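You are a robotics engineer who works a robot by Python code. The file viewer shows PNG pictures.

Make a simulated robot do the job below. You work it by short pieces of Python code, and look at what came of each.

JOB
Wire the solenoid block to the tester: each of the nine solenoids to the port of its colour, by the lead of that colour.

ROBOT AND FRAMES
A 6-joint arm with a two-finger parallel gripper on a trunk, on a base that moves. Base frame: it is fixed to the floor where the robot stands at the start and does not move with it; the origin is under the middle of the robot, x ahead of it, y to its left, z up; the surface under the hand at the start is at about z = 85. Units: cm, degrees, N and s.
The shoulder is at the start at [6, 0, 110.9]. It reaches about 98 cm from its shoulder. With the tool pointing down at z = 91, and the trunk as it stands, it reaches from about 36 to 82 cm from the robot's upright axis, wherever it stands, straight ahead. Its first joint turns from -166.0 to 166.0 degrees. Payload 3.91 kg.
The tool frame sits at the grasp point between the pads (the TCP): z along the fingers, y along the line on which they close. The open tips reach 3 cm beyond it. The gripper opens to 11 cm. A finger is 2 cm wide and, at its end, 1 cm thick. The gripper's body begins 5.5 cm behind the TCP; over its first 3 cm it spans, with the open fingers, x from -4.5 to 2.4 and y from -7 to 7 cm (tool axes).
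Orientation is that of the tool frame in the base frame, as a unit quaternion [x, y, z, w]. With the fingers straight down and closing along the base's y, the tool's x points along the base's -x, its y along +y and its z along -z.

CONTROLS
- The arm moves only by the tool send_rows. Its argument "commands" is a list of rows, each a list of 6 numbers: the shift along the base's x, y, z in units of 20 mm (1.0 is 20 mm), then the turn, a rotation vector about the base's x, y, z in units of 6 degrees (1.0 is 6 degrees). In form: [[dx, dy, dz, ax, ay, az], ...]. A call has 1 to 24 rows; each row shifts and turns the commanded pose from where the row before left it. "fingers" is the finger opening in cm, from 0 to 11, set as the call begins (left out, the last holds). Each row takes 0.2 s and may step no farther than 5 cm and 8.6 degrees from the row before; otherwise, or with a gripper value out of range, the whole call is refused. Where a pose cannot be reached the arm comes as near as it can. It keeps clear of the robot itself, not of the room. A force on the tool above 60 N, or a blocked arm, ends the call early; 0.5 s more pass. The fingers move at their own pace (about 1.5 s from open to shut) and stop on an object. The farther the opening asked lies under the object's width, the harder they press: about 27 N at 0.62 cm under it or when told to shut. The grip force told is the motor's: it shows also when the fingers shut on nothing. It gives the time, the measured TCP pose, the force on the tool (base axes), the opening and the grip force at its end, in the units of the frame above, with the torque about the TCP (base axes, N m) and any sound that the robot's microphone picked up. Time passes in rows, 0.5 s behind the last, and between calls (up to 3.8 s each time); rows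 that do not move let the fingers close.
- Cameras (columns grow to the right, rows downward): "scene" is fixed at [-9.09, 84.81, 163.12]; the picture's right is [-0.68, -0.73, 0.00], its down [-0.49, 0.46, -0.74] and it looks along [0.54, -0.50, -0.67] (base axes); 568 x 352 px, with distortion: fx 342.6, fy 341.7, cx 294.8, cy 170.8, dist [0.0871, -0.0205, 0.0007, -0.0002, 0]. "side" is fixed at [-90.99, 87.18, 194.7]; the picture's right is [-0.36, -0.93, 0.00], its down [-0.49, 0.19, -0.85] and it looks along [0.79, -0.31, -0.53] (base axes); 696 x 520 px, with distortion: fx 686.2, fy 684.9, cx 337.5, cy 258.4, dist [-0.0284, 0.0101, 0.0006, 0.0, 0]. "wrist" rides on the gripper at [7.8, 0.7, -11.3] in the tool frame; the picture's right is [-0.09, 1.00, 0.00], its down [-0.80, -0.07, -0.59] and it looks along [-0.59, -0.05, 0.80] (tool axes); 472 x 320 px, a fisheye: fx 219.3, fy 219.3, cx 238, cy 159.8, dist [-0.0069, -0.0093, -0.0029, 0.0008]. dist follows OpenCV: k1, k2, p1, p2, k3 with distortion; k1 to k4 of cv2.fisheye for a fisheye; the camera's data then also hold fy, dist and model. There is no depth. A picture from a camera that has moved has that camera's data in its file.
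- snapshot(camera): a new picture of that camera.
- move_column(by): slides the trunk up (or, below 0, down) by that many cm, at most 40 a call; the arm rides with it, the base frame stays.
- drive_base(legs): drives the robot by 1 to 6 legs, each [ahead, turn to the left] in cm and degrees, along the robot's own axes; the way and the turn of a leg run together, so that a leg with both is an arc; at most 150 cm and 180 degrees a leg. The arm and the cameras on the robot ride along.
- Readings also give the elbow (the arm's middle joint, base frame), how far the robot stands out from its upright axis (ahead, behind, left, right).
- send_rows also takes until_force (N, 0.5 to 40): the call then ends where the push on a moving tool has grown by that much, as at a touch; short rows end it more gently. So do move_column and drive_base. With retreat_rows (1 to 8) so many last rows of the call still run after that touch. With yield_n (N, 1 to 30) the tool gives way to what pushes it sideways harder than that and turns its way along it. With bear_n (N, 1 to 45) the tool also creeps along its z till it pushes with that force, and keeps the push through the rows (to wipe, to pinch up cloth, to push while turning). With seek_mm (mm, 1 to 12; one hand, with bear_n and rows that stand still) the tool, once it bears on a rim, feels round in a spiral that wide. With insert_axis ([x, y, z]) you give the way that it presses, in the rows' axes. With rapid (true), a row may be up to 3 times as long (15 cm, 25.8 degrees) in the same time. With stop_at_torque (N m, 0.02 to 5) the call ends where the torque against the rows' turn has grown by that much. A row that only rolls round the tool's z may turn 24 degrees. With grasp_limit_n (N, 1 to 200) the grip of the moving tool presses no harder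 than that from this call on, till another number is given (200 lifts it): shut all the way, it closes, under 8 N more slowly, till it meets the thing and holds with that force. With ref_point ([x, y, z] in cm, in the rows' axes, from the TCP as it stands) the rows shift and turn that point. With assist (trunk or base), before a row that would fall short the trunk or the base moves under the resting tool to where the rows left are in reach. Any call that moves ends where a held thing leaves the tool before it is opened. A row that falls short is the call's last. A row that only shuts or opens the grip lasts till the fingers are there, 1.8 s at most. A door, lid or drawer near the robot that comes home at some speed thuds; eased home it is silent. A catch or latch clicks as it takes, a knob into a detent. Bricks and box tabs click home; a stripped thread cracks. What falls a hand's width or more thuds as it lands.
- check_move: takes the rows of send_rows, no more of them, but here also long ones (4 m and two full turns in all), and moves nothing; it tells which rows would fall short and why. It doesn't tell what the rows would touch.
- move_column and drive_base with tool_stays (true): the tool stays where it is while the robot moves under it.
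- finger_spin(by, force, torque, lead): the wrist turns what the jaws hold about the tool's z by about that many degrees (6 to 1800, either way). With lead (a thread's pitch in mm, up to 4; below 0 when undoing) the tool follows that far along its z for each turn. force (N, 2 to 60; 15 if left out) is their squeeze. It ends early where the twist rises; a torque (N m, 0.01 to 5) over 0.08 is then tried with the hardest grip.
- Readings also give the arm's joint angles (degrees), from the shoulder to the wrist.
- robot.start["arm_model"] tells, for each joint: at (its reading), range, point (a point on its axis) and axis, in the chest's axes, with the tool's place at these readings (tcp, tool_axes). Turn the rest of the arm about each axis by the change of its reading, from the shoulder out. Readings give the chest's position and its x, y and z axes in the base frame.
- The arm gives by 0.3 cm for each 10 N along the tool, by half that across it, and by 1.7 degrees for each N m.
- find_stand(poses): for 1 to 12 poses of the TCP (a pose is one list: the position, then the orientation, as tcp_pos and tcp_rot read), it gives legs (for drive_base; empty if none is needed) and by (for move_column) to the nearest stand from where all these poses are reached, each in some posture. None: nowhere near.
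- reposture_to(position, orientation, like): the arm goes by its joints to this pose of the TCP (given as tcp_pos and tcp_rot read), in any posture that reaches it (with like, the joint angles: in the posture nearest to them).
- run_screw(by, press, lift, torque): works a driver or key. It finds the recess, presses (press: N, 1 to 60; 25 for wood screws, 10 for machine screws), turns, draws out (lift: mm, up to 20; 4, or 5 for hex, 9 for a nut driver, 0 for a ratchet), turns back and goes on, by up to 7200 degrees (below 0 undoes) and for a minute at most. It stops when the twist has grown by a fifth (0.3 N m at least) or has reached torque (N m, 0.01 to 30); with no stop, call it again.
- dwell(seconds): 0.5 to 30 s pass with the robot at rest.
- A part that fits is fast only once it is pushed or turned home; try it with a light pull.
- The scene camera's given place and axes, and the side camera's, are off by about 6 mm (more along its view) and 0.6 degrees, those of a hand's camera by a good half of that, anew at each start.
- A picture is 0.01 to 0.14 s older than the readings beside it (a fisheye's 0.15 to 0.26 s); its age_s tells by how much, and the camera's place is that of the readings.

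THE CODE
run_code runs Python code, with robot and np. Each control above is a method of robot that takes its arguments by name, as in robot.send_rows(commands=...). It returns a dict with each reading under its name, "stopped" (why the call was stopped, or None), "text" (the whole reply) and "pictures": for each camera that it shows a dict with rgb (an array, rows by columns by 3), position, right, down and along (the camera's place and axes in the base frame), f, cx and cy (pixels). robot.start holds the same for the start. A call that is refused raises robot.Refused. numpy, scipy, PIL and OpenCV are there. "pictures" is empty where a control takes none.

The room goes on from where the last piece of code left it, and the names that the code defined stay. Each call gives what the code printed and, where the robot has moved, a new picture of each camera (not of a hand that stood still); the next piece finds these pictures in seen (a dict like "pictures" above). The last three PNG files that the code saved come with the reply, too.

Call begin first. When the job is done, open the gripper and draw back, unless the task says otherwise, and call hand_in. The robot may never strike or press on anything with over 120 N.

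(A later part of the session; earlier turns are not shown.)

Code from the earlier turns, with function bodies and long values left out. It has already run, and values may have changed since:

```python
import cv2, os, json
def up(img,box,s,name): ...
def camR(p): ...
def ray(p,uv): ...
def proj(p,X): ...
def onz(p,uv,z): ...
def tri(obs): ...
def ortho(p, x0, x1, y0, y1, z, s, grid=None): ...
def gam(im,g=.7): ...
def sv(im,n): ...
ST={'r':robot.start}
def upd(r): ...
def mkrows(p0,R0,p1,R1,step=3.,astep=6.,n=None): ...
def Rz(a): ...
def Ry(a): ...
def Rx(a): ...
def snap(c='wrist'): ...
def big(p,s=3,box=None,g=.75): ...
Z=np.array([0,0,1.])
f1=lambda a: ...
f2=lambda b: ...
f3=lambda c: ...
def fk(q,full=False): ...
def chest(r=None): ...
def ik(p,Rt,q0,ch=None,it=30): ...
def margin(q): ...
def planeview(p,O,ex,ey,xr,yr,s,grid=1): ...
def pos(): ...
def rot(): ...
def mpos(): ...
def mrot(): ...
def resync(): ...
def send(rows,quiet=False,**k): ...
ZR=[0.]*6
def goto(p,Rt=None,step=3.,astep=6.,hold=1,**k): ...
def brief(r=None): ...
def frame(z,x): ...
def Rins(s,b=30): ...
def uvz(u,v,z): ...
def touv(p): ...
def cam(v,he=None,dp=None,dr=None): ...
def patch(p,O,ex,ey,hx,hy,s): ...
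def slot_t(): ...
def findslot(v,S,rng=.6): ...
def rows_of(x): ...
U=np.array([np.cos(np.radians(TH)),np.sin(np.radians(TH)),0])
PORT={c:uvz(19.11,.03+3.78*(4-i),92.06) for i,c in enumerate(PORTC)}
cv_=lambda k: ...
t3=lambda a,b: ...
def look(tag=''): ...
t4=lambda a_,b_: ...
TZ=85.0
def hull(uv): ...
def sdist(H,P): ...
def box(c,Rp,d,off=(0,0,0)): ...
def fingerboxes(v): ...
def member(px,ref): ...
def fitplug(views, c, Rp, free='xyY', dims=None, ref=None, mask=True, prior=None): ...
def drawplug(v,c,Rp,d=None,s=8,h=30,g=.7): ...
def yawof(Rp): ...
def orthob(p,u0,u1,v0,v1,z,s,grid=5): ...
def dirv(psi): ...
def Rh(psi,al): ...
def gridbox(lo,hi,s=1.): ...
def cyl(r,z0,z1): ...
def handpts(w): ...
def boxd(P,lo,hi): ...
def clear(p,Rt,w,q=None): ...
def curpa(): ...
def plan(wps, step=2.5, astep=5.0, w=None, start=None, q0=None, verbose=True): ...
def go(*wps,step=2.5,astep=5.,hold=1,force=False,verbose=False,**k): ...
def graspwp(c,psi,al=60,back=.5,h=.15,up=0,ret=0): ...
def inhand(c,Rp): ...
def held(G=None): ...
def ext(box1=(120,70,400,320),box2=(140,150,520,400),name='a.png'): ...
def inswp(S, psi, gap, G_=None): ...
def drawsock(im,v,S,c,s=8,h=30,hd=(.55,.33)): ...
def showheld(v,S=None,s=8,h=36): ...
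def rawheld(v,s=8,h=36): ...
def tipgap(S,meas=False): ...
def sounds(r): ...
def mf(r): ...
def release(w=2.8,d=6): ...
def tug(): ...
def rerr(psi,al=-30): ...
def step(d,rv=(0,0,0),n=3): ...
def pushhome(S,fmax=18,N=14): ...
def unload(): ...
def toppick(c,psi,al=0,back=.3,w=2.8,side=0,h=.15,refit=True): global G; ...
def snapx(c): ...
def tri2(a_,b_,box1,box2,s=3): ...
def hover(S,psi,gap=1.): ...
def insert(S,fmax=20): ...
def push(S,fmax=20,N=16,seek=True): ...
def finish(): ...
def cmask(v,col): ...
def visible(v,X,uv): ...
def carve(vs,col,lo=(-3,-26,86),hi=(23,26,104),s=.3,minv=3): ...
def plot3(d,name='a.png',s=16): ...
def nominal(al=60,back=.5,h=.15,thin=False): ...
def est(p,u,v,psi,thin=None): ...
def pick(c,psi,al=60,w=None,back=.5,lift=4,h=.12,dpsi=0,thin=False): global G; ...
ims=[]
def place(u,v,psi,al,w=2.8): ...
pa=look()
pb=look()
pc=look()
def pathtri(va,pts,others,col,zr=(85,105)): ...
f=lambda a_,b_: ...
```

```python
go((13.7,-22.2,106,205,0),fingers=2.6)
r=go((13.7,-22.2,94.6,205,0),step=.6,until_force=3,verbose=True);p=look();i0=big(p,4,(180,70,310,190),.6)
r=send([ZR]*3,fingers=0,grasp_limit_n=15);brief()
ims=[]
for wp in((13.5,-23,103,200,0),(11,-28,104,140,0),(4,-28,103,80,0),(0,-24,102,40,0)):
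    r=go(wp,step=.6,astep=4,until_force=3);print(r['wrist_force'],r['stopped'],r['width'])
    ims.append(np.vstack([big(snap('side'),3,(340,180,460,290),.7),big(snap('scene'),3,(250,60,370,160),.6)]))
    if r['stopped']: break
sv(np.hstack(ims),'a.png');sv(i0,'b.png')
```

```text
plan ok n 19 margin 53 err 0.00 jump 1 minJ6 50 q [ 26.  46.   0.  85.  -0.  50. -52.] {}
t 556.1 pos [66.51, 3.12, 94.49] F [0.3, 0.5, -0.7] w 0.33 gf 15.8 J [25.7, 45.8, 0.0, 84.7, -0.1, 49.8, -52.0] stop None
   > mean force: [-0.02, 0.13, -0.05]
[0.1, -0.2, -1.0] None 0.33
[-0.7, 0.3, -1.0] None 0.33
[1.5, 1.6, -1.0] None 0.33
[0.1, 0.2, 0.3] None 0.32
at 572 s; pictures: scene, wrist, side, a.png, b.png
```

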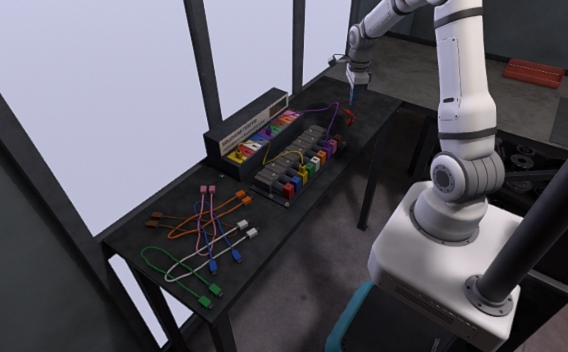

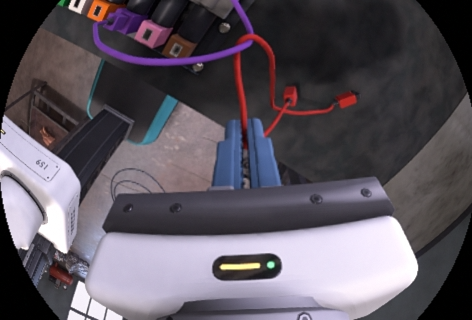

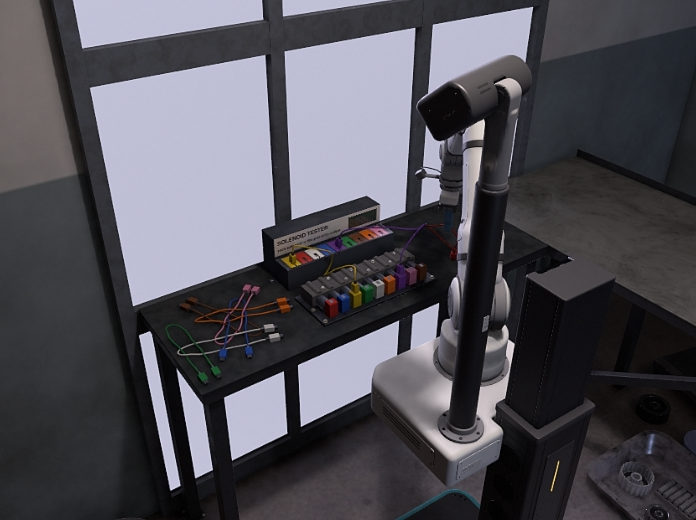

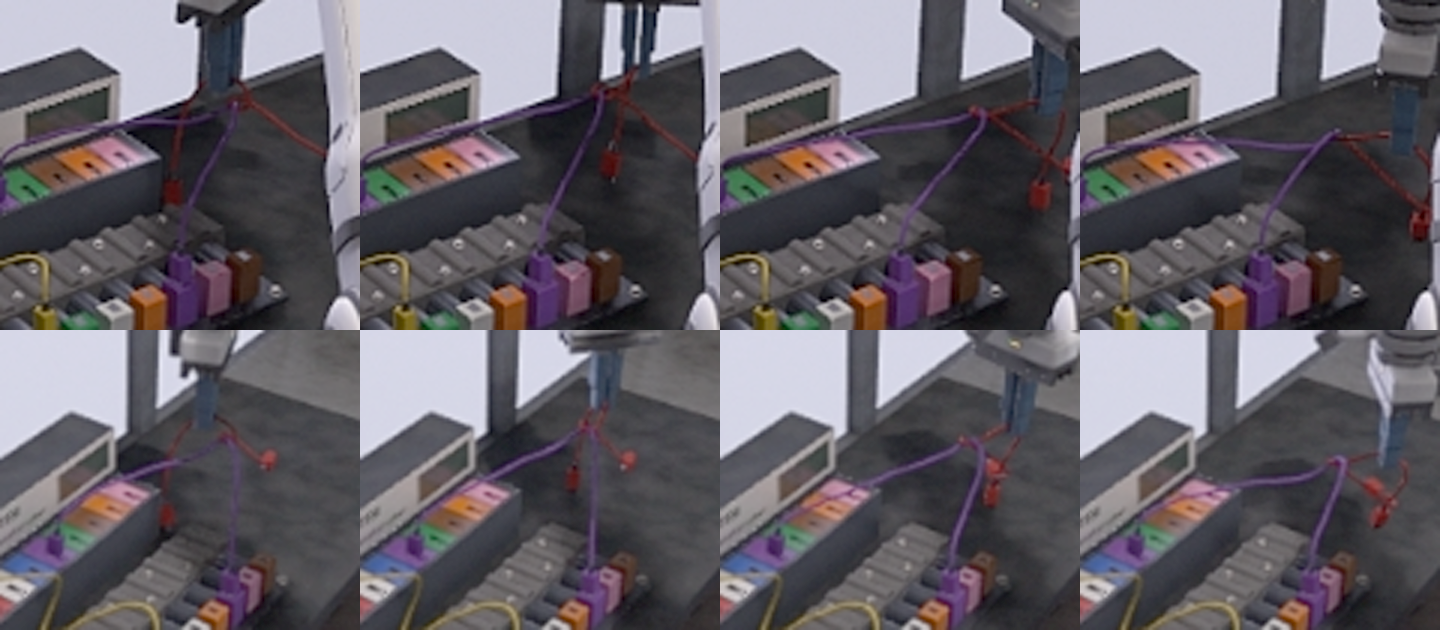

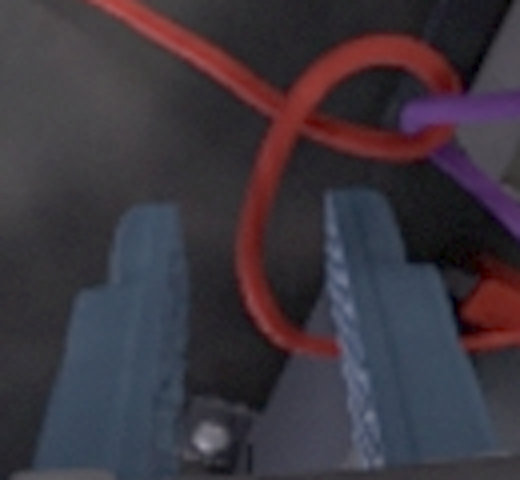

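```python
r=go((3,-22.5,97,40,0),(4,-22.5,90.5,40,0),step=.6,until_force=3);print(r['stopped'])
send([ZR]*3,fingers=2.,grasp_limit_n=200)
go((None,None,108,None,None),step=1.2);go((8,-30,108,180,0),fingers=11);pa=look()
go((12,-34,102,180,0));pb=look()
sv(np.hstack([orthob(pa,-8,26,-50,-12,85.6,18),orthob(pb,-8,26,-50,-12,85.6,18)]),'a.png')
ext((240,50,400,170),(320,170,500,300),'b.png')
```

```text
None
at 590 s; pictures: scene, wrist, side, a.png, b.png
```

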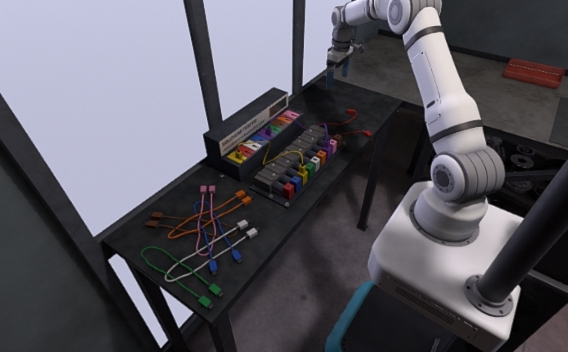

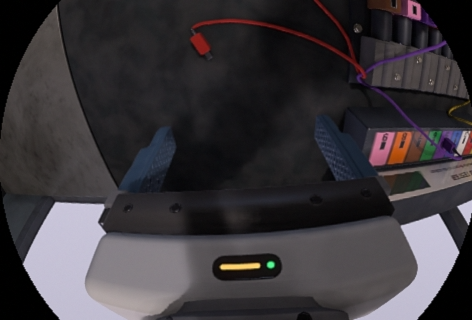

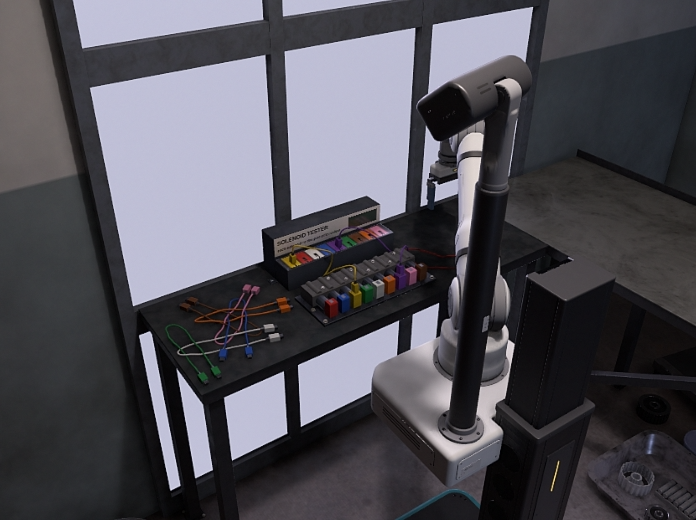

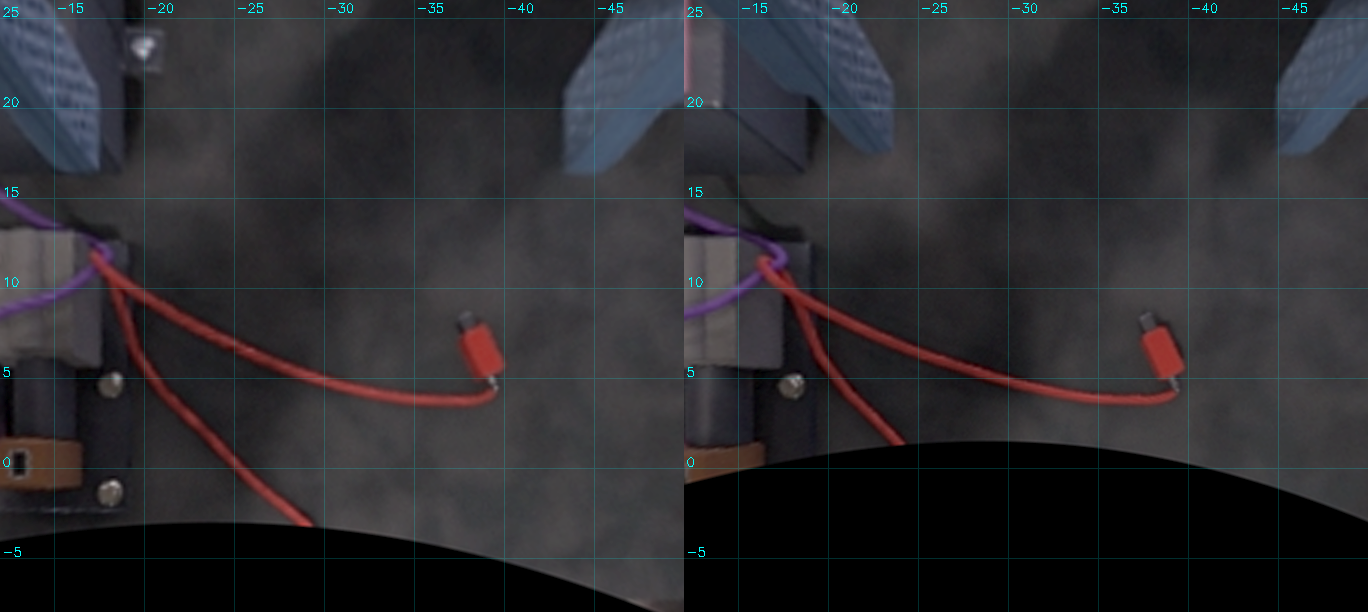

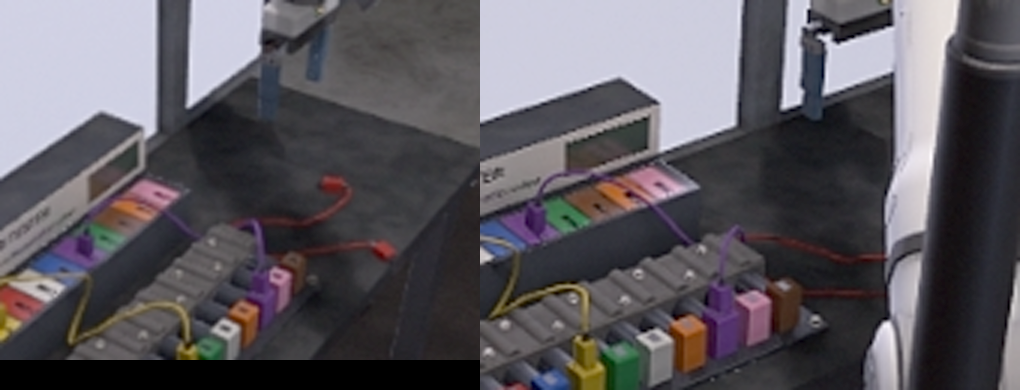

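```python
cA,psi,th=est([pa,pb],6.4,-38.5,25)
go((6,-39,102,100,0),(5,-39,100,psi,25),graspwp(cA,psi,55,up=7),fingers=4.2,verbose=True)
pick(cA,psi,55,thin=th)
ims=[]
for wp in((8,-30,106,90,20),(11,-14,118,150,0),(11,-8,124,170,-10),(11,-6,131,180,-20),(11,-6,138,180,-30)):
    r=go(wp,step=.8,astep=4,until_force=3);print(r['wrist_force'],r['stopped'],r['width'])
    ims.append(np.vstack([big(snap('side'),2,(310,100,450,300),.7),big(snap('scene'),2,(240,10,380,170),.6)]))
    if r['stopped']: break
sv(np.hstack(ims),'a.png')
```

```text
plug flat [  6.38 -38.61  85.62] 26.8 0.178
plug thin [  6.35 -38.56  85.81] 25.9 0.116
plan ok n 39 margin 48 err 0.00 jump 7 minJ6 52 q [59. 53.  0. 87. 68. 62. 47.] {}
refit [ 0.05 -0.01  0.  ] 0.195
held w 1.2 26.7
[-1.6, -0.7, -0.5] None 1.2
[-0.2, -0.4, 0.3] None 1.2
[-0.9, 0.7, 0.4] None 1.2
[-0.3, -1.2, -0.9] None 1.2
[0.0, -0.4, -0.3] None 1.2
at 635 s; pictures: scene, wrist, side, c.png, a.png
```

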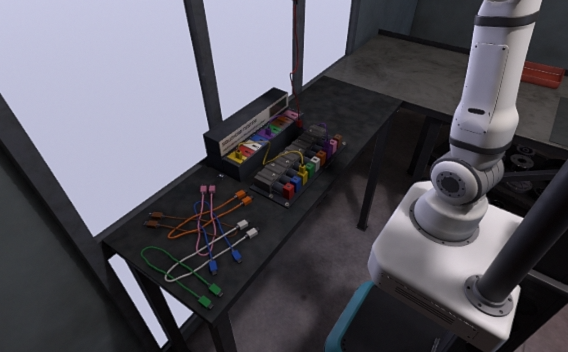

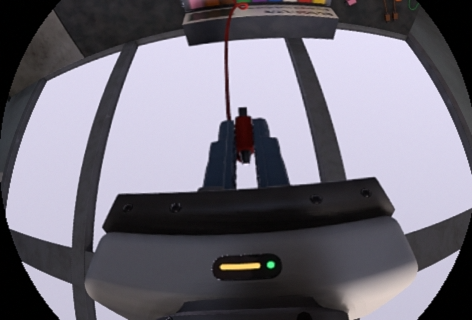

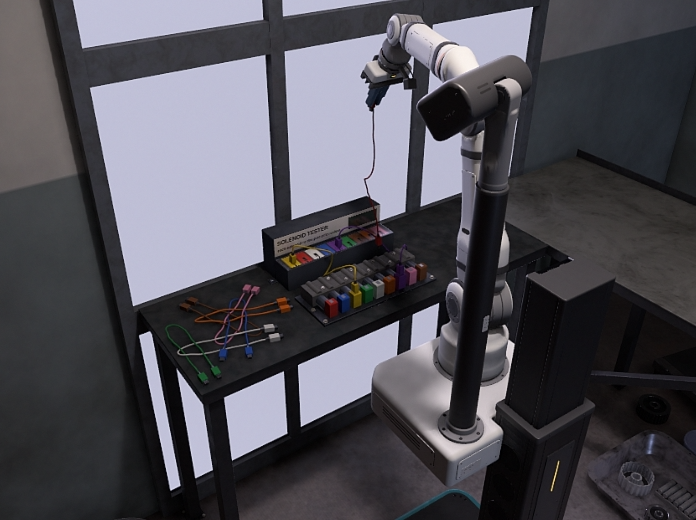

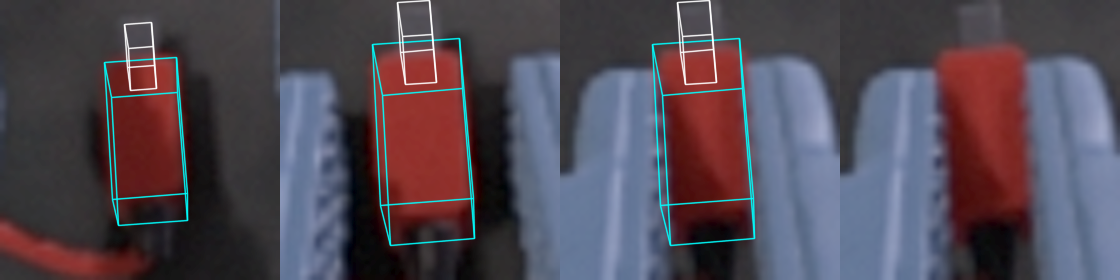

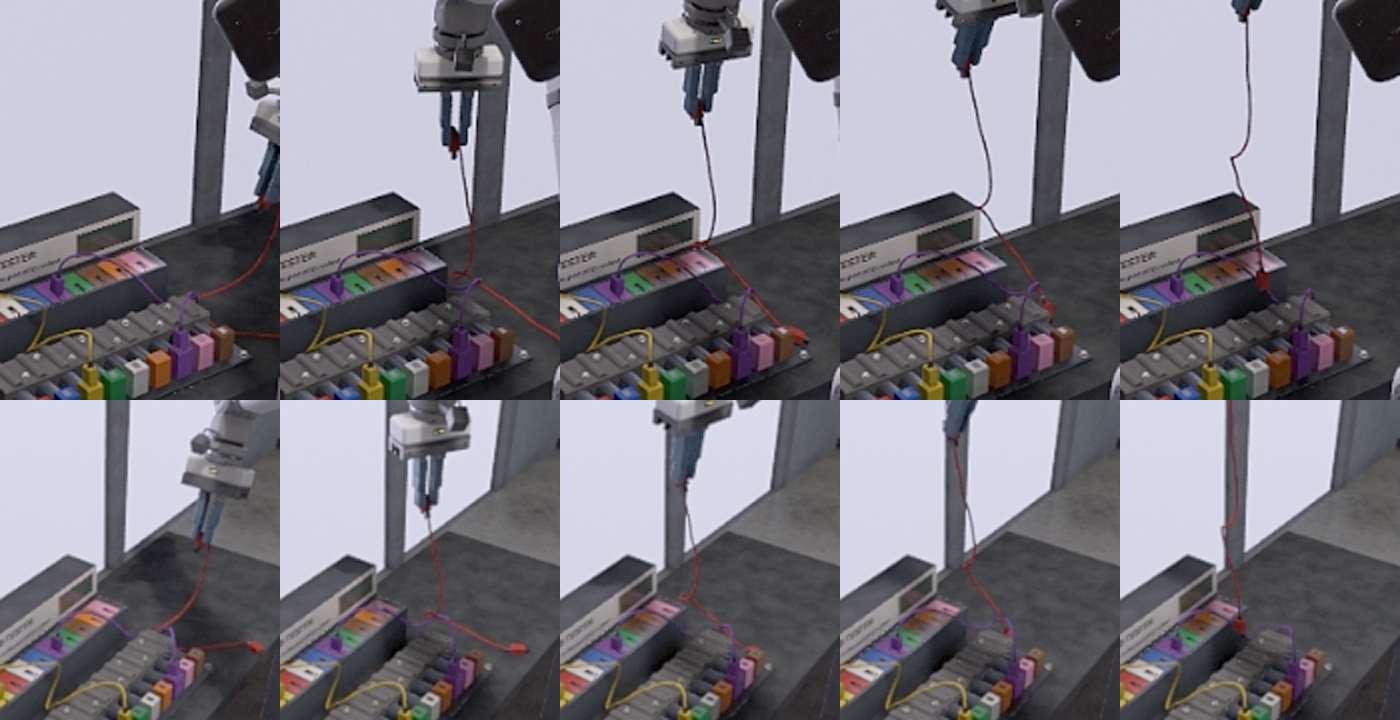

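```python
go((11,-6,150,180,-30),(-6,10,150,180,-30),(-7,28,146,180,-30),step=1.3,verbose=True)
upd(robot.dwell(seconds=3))
ext((200,60,340,240),(260,170,400,350))
```

```text
plan ok n 43 margin 30 err 0.00 jump 4 minJ6 65 q [-44.  -9.   0.  85. -20.  82.  41.] {}
at 651 s; pictures: scene, wrist, side, a.png
```

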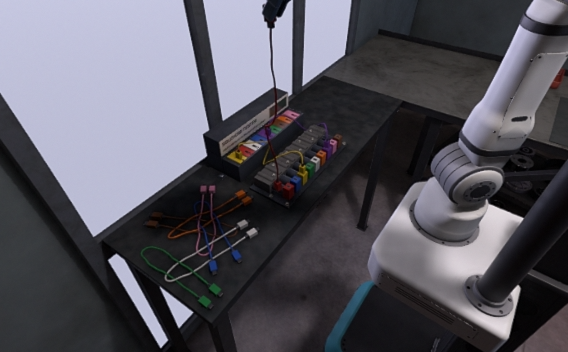

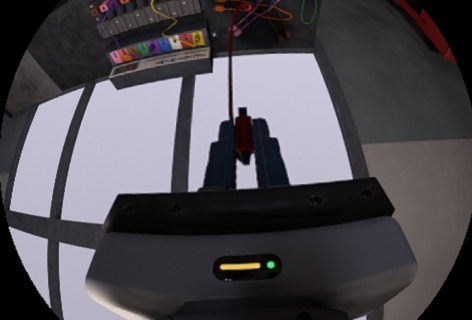

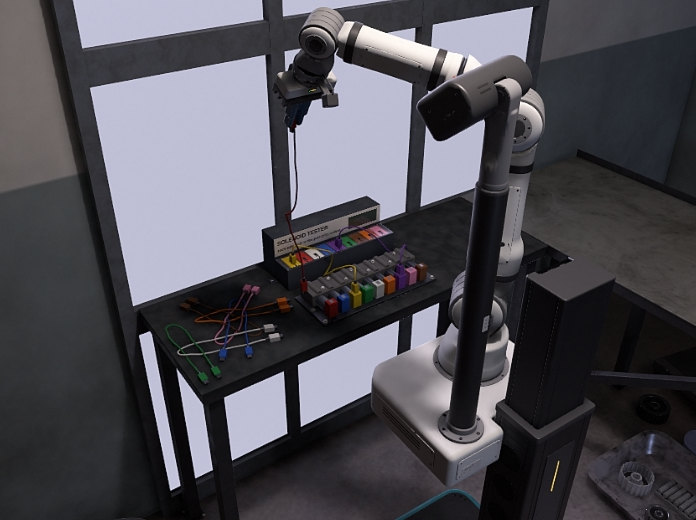

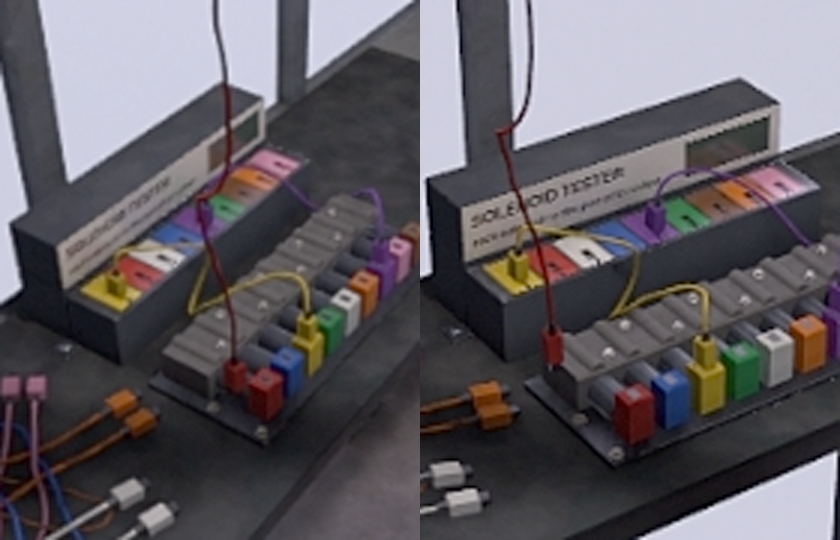

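```python
X=tri2((235,376),(553,347),(200,60,340,240),(260,170,400,350))
def lay(X,u,v,ul=21,vl=-1.,psi=180):
    d=touv(X)-touv(pos());u0,v0,z0=u-d[0],v-d[1],TZ+2.2-d[2];print('offset',d,'touch at',u0,v0,z0)
    go((u0,v0,z0+4,psi,-30),step=1.);upd(robot.dwell(seconds=2))
    go((u0,v0,z0,psi,-30),*[(u0+ul*a_,v0+vl*a_,z0-dz,psi,-30) for a_,dz in((.24,2.5),(.62,7.5),(1,15.5))],step=.8)
lay(X,-4,27)
ext((170,90,330,250),(220,190,380,350))
S=PORT['red'];AIM=-.05
plan([(18,20,107,180,-35),inswp(S,180,6),inswp(S,180,-1)],w=2.3);
```

```text
[ -4.62  25.9  101.67] [array([-0.1,  0.3]), array([ 0.2, -0.3])]
offset [  2.39  -2.09 -44.33] touch at -6.391888806529437 29.09227942601645 131.53058734241944
plan ok n 13 margin 25 err 0.01 jump 44 minJ6 4 q [  -8.   33.    0.  116. -139.    6.  144.] {'fing-deck': 0.4}
at 665 s; pictures: scene, wrist, side, a.png
```

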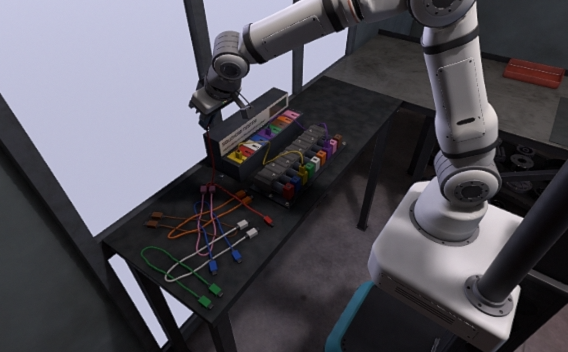

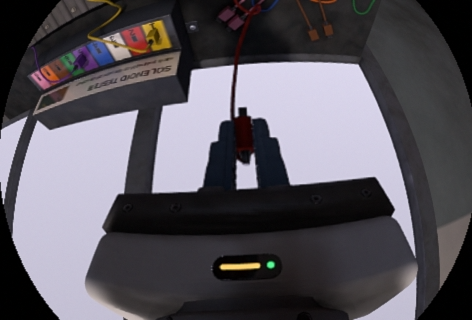

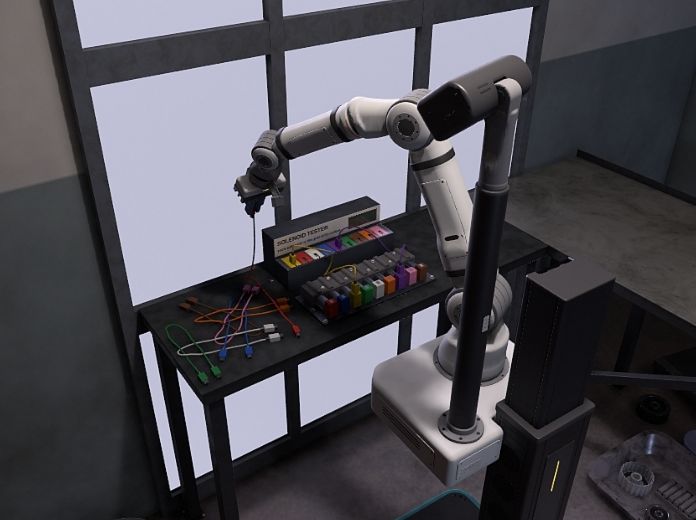

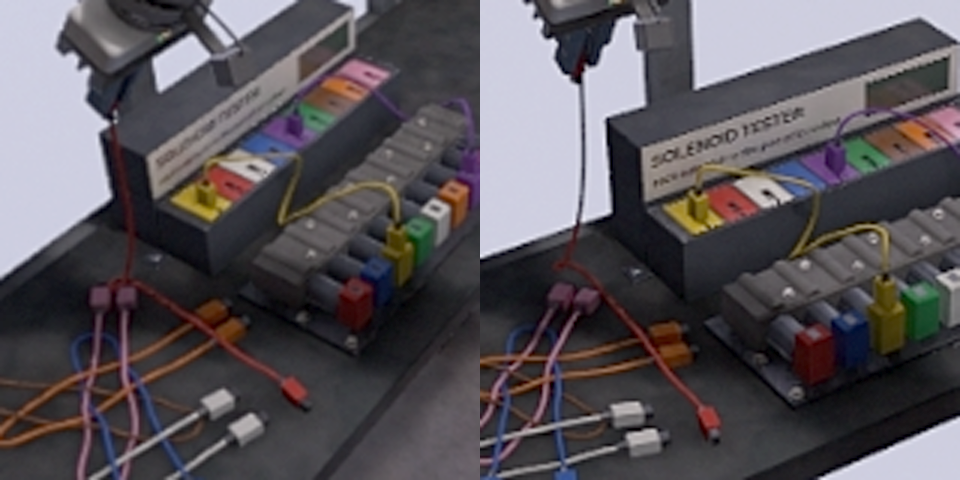

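```python
def column(by):
    r=upd(robot.move_column(by=by,tool_stays=True));print('col',r['chest position'],r['stopped'],mpos()-pos());resync();send([ZR])
column(-18)
go((18,20,109,180,-35),inswp(S+1.2*U,180,7),step=1.2,verbose=True)
go(inswp(S+1.2*U,180,1.5),step=.8,verbose=True)
go(inswp(S+AIM*dirv(180),180,1.),step=.5,hold=2);brief()
p=look();sv(np.hstack([showheld(p,S,s=6,h=42),big(p,3,(150,0,330,168),.65)]),'b.png')
ext((170,90,330,250),(220,190,380,350))
```

```text
col [0.68, 16.95, 92.93] None [ 0.22 -0.05  0.18]
plan ok n 19 margin 47 err 0.00 jump 2 minJ6 33 q [ -8.  13.   0. 100.  -7.  33.  11.] {}
plan ok n 7 margin 42 err 0.01 jump 1 minJ6 25 q [ -8.  16.   0. 105.  -9.  25.  13.] {}
t 675.7 pos [62.53, 36.6, 97.42] F [-0.5, 0.7, 0.7] w 1.2 gf 27.0 J [-7.8, 14.6, 0.0, 107.4, -8.9, 23.1, 13.5] stop None
   > mean force: [0.13, 0.47, 0.14]
at 676 s; pictures: scene, wrist, side, b.png, a.png
```

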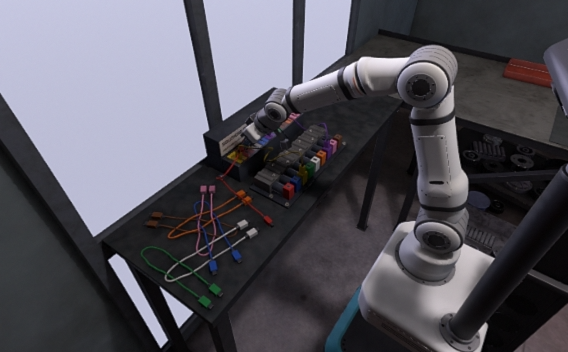

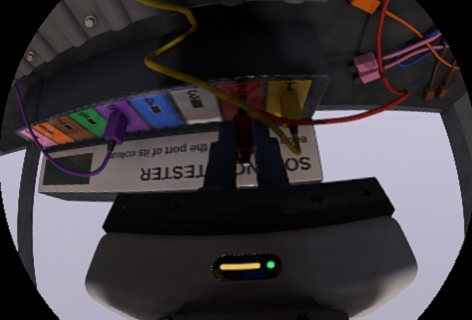

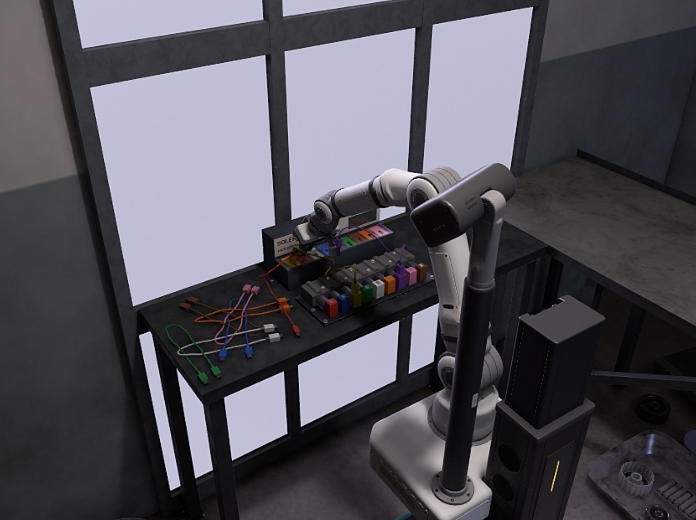

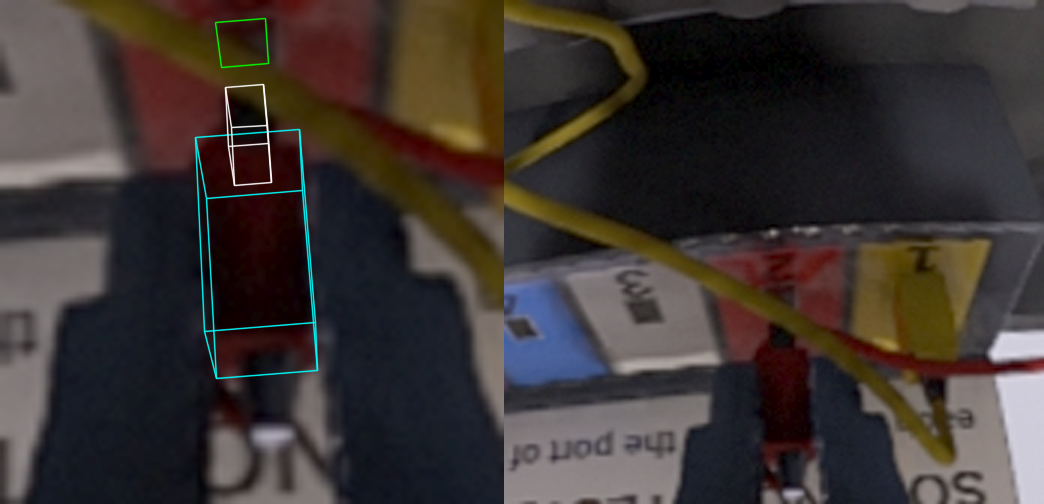

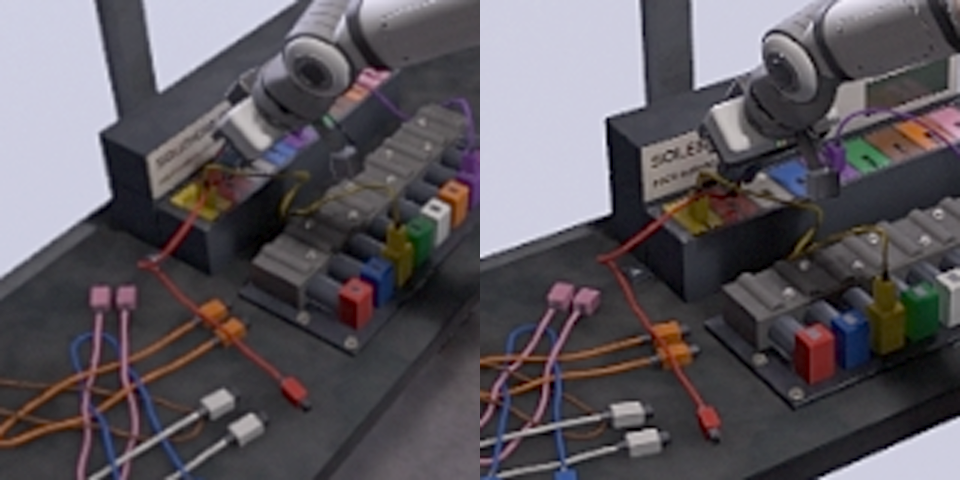

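```python
i0=big(p,6,(190,70,330,170),.5)
go(inswp(S+.5*U,180,4),step=.8);p1=look()
go(inswp(S+.5*U,180,8),step=.8);p2=look()
sv(np.vstack([np.hstack([big(p1,4,(170,30,350,170),.5),big(p2,4,(170,30,350,170),.5)]),np.hstack([big(snap('scene'),8,(200,120,290,190),.6),big(snap('side'),8,(255,215,345,285),.6)])]),'a.png')
```

```text
at 679 s; pictures: scene, wrist, side, a.png
```

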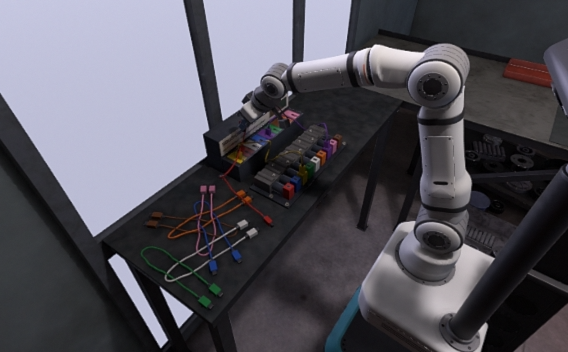

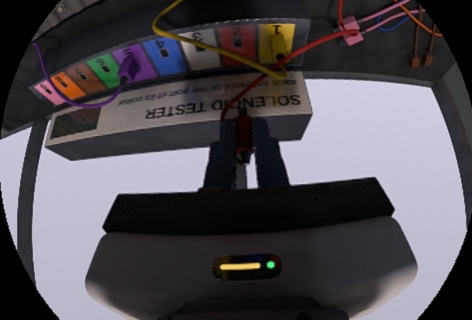

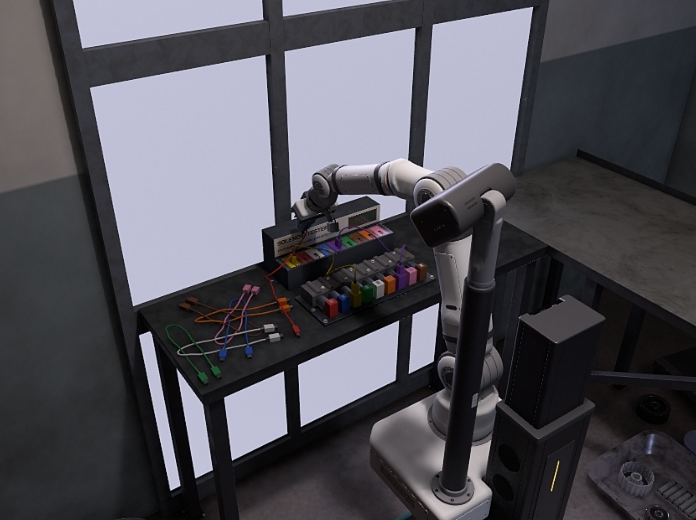

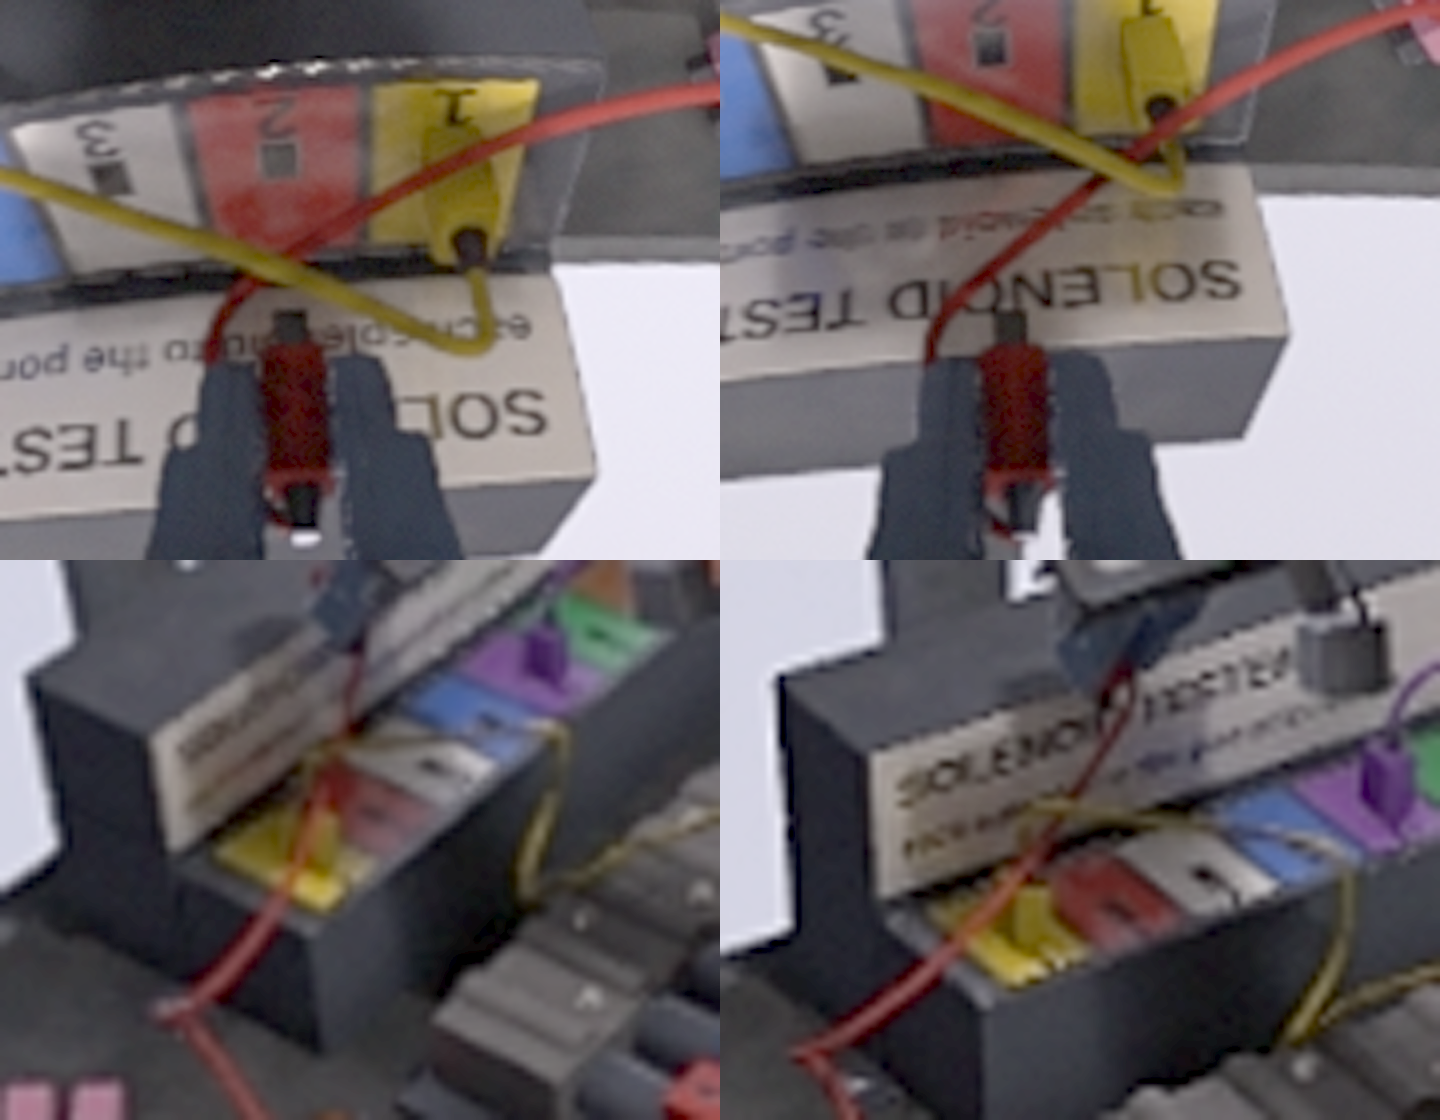

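```python
go(inswp(S+.6*U,180,3.5),inswp(S-.5*U,180,2.5),inswp(S-.6*U,180,.6),inswp(S+.5*U,180,.5),inswp(S+AIM*dirv(180),180,.5),step=.5,hold=2)
p=look();i0=big(p,5,(190,60,310,170),.5);i1=showheld(p,S,s=6,h=42)
ok=insert(S);p=look()
sv(np.hstack([i0[:504],i1,rawheld(p,s=6,h=42)]),'b.png')
```

```text
touch [ 0.03 -0.03  0.32] [-0.2, 0.1, 2.2] []
0.30:0,1,2 0.28:0,1,5 0.21:-0,1,7 0.26:0,2,9 0.23:0,3,9 0.07:2,4,10 0.01:1,4,11 0.01:1,1,13 -0.15:0,2,15 -0.16:-1,-0,16 -0.16:-1,-0,18 -0.16:-0,-1,18 -0.17:-1,-0,21 -0.17:-1,-0,21 -0.17:-1,-1,21 -0.17:-1,-1,21 [ 0.15  0.21 -0.17] []
at 700 s; pictures: scene, wrist, side, b.png
```

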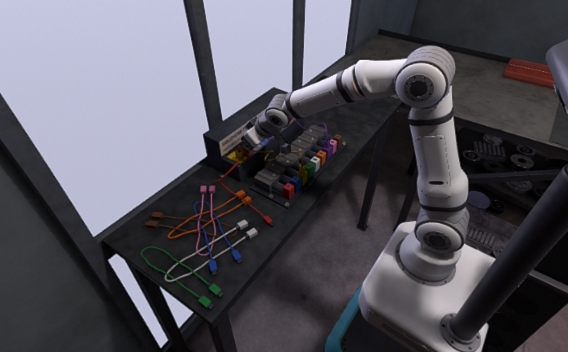

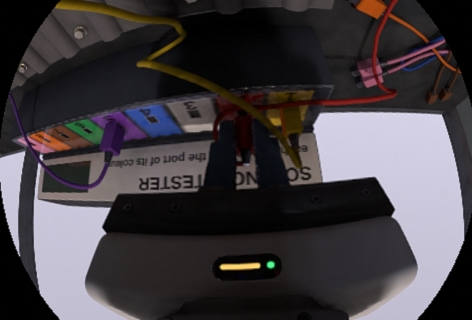

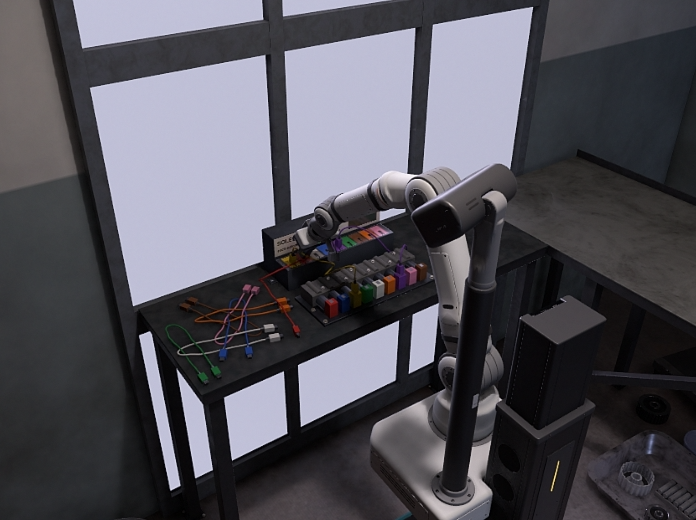

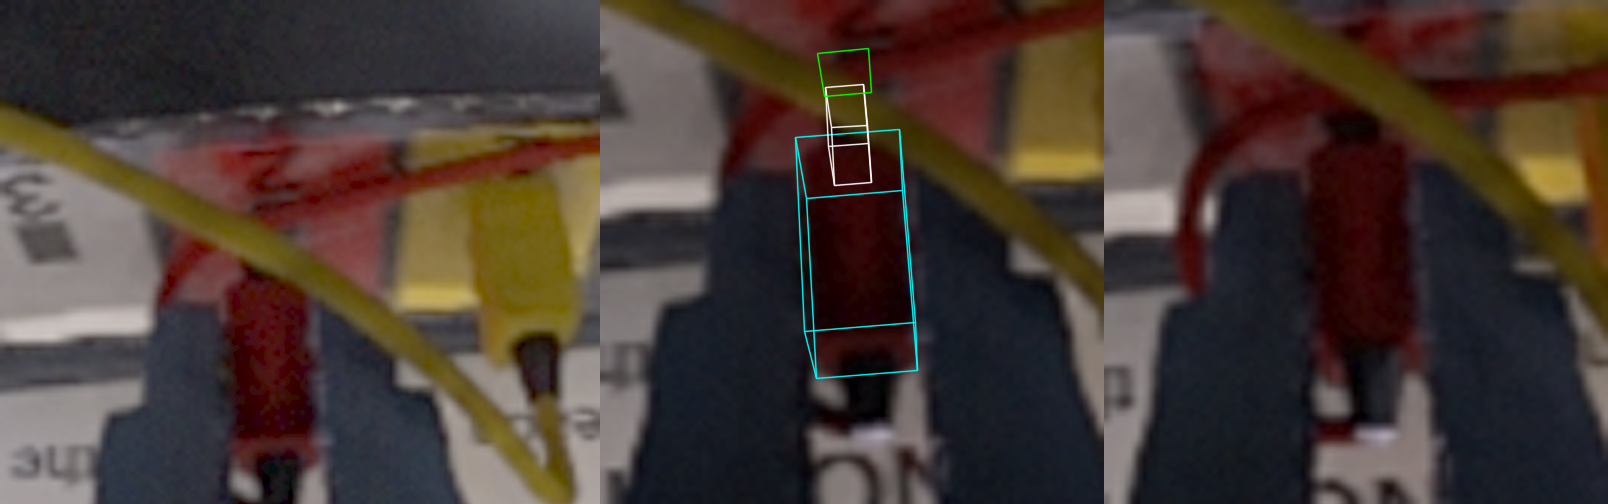

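```python
print(unload());resync()
goto(pos()+.35*Z,step=.1);print(tipgap(S),ST['r']['wrist_force']);p1=look()
r=goto(pos()-1.6*U,step=.15,until_force=3);print(tipgap(S),r['wrist_force']);p2=look()
go(inswp(S+AIM*dirv(180),180,.2),step=.2,hold=2);p3=look()
sv(np.hstack([big(q,5,(200,60,300,170),.5) for q in(p1,p2,p3)]),'b.png')
```

```text
[ 0.33 -0.1   1.24]
[0.08 0.13 0.34] [-0.7, -0.1, 0.3]
STOP: stopped in row 7: the force on the tool changed by as much as was asked; the commanded pose now lies on the row's line, as far along as the tool got
[-0.73  0.28  0.29] [-0.5, 0.7, 2.1]
at 710 s; pictures: scene, wrist, side, b.png
```

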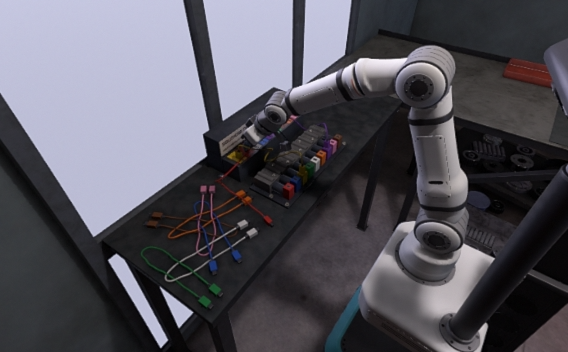

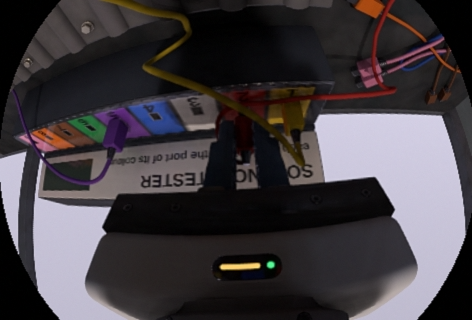

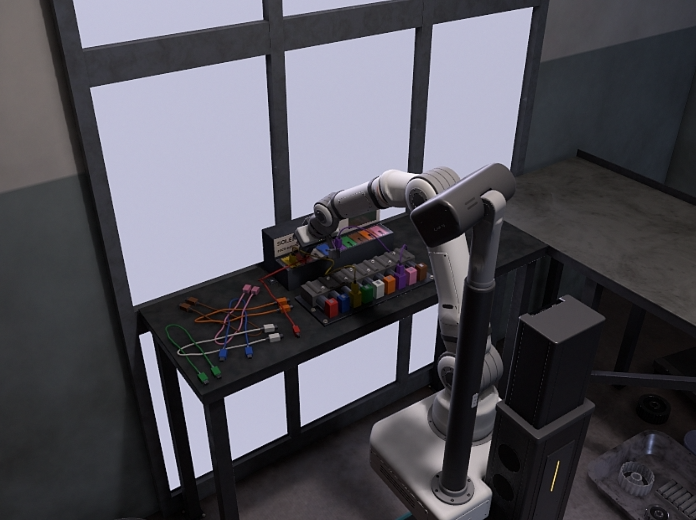

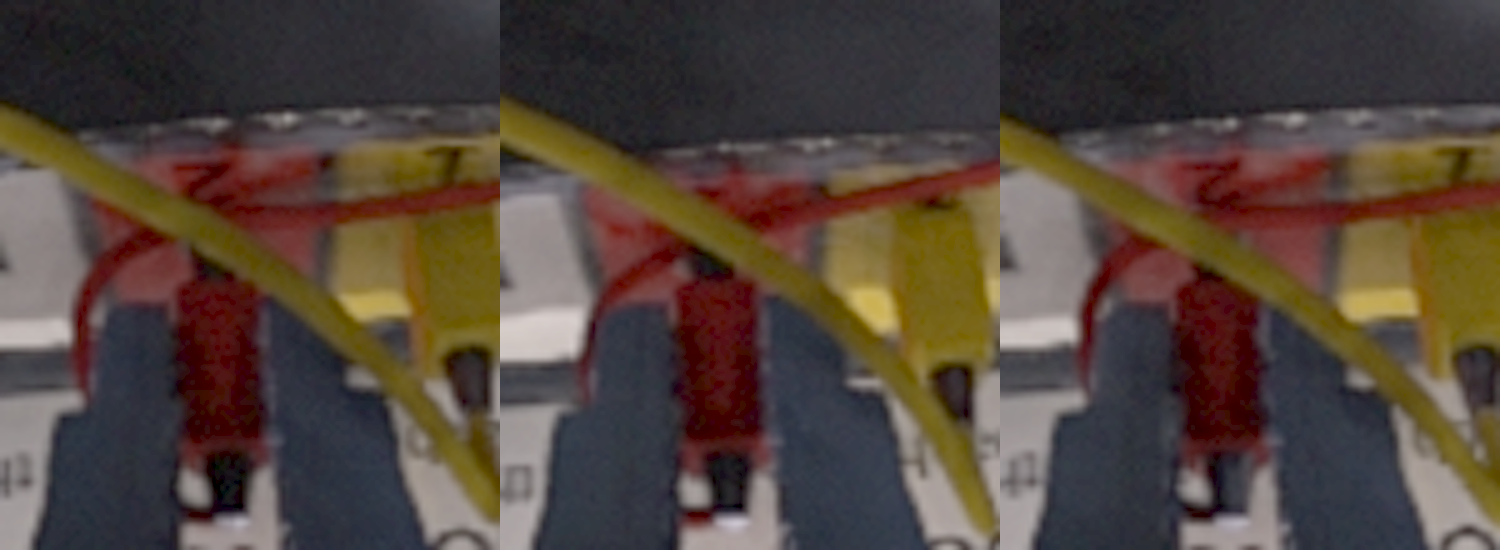

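```python
ims=[]
for wp in((19,10,108,180,-35),(18,12,118,180,-30),(17,13,126,180,-30),(16,13,134,180,-30),(15,13,142,180,-30),(12,14,150,180,-30)):
    if wp[2]>115 and ST['r']['chest position'][2]<100: column(18)
    r=go(wp,step=.8,astep=4,until_force=3);print(r['wrist_force'],r['stopped'],r['width'])
    ims.append(np.vstack([big(snap('side'),2,(240,160,355,350),.7),big(snap('scene'),2,(185,70,300,240),.6)]))
    if r['stopped']: break
sv(np.hstack(ims),'a.png')
```

```text
[0.2, 0.0, -0.2] None 1.2
col [0.57, 17.02, 110.69] None [ 0.2  -0.07 -0.01]
[0.1, 0.6, -1.3] None 1.2
[-0.2, -0.3, -0.1] None 1.2
[-0.2, 0.9, -1.3] None 1.2
[1.0, -0.5, 0.4] None 1.2
[0.3, -0.6, -0.3] None 1.2
at 739 s; pictures: scene, wrist, side, a.png
```

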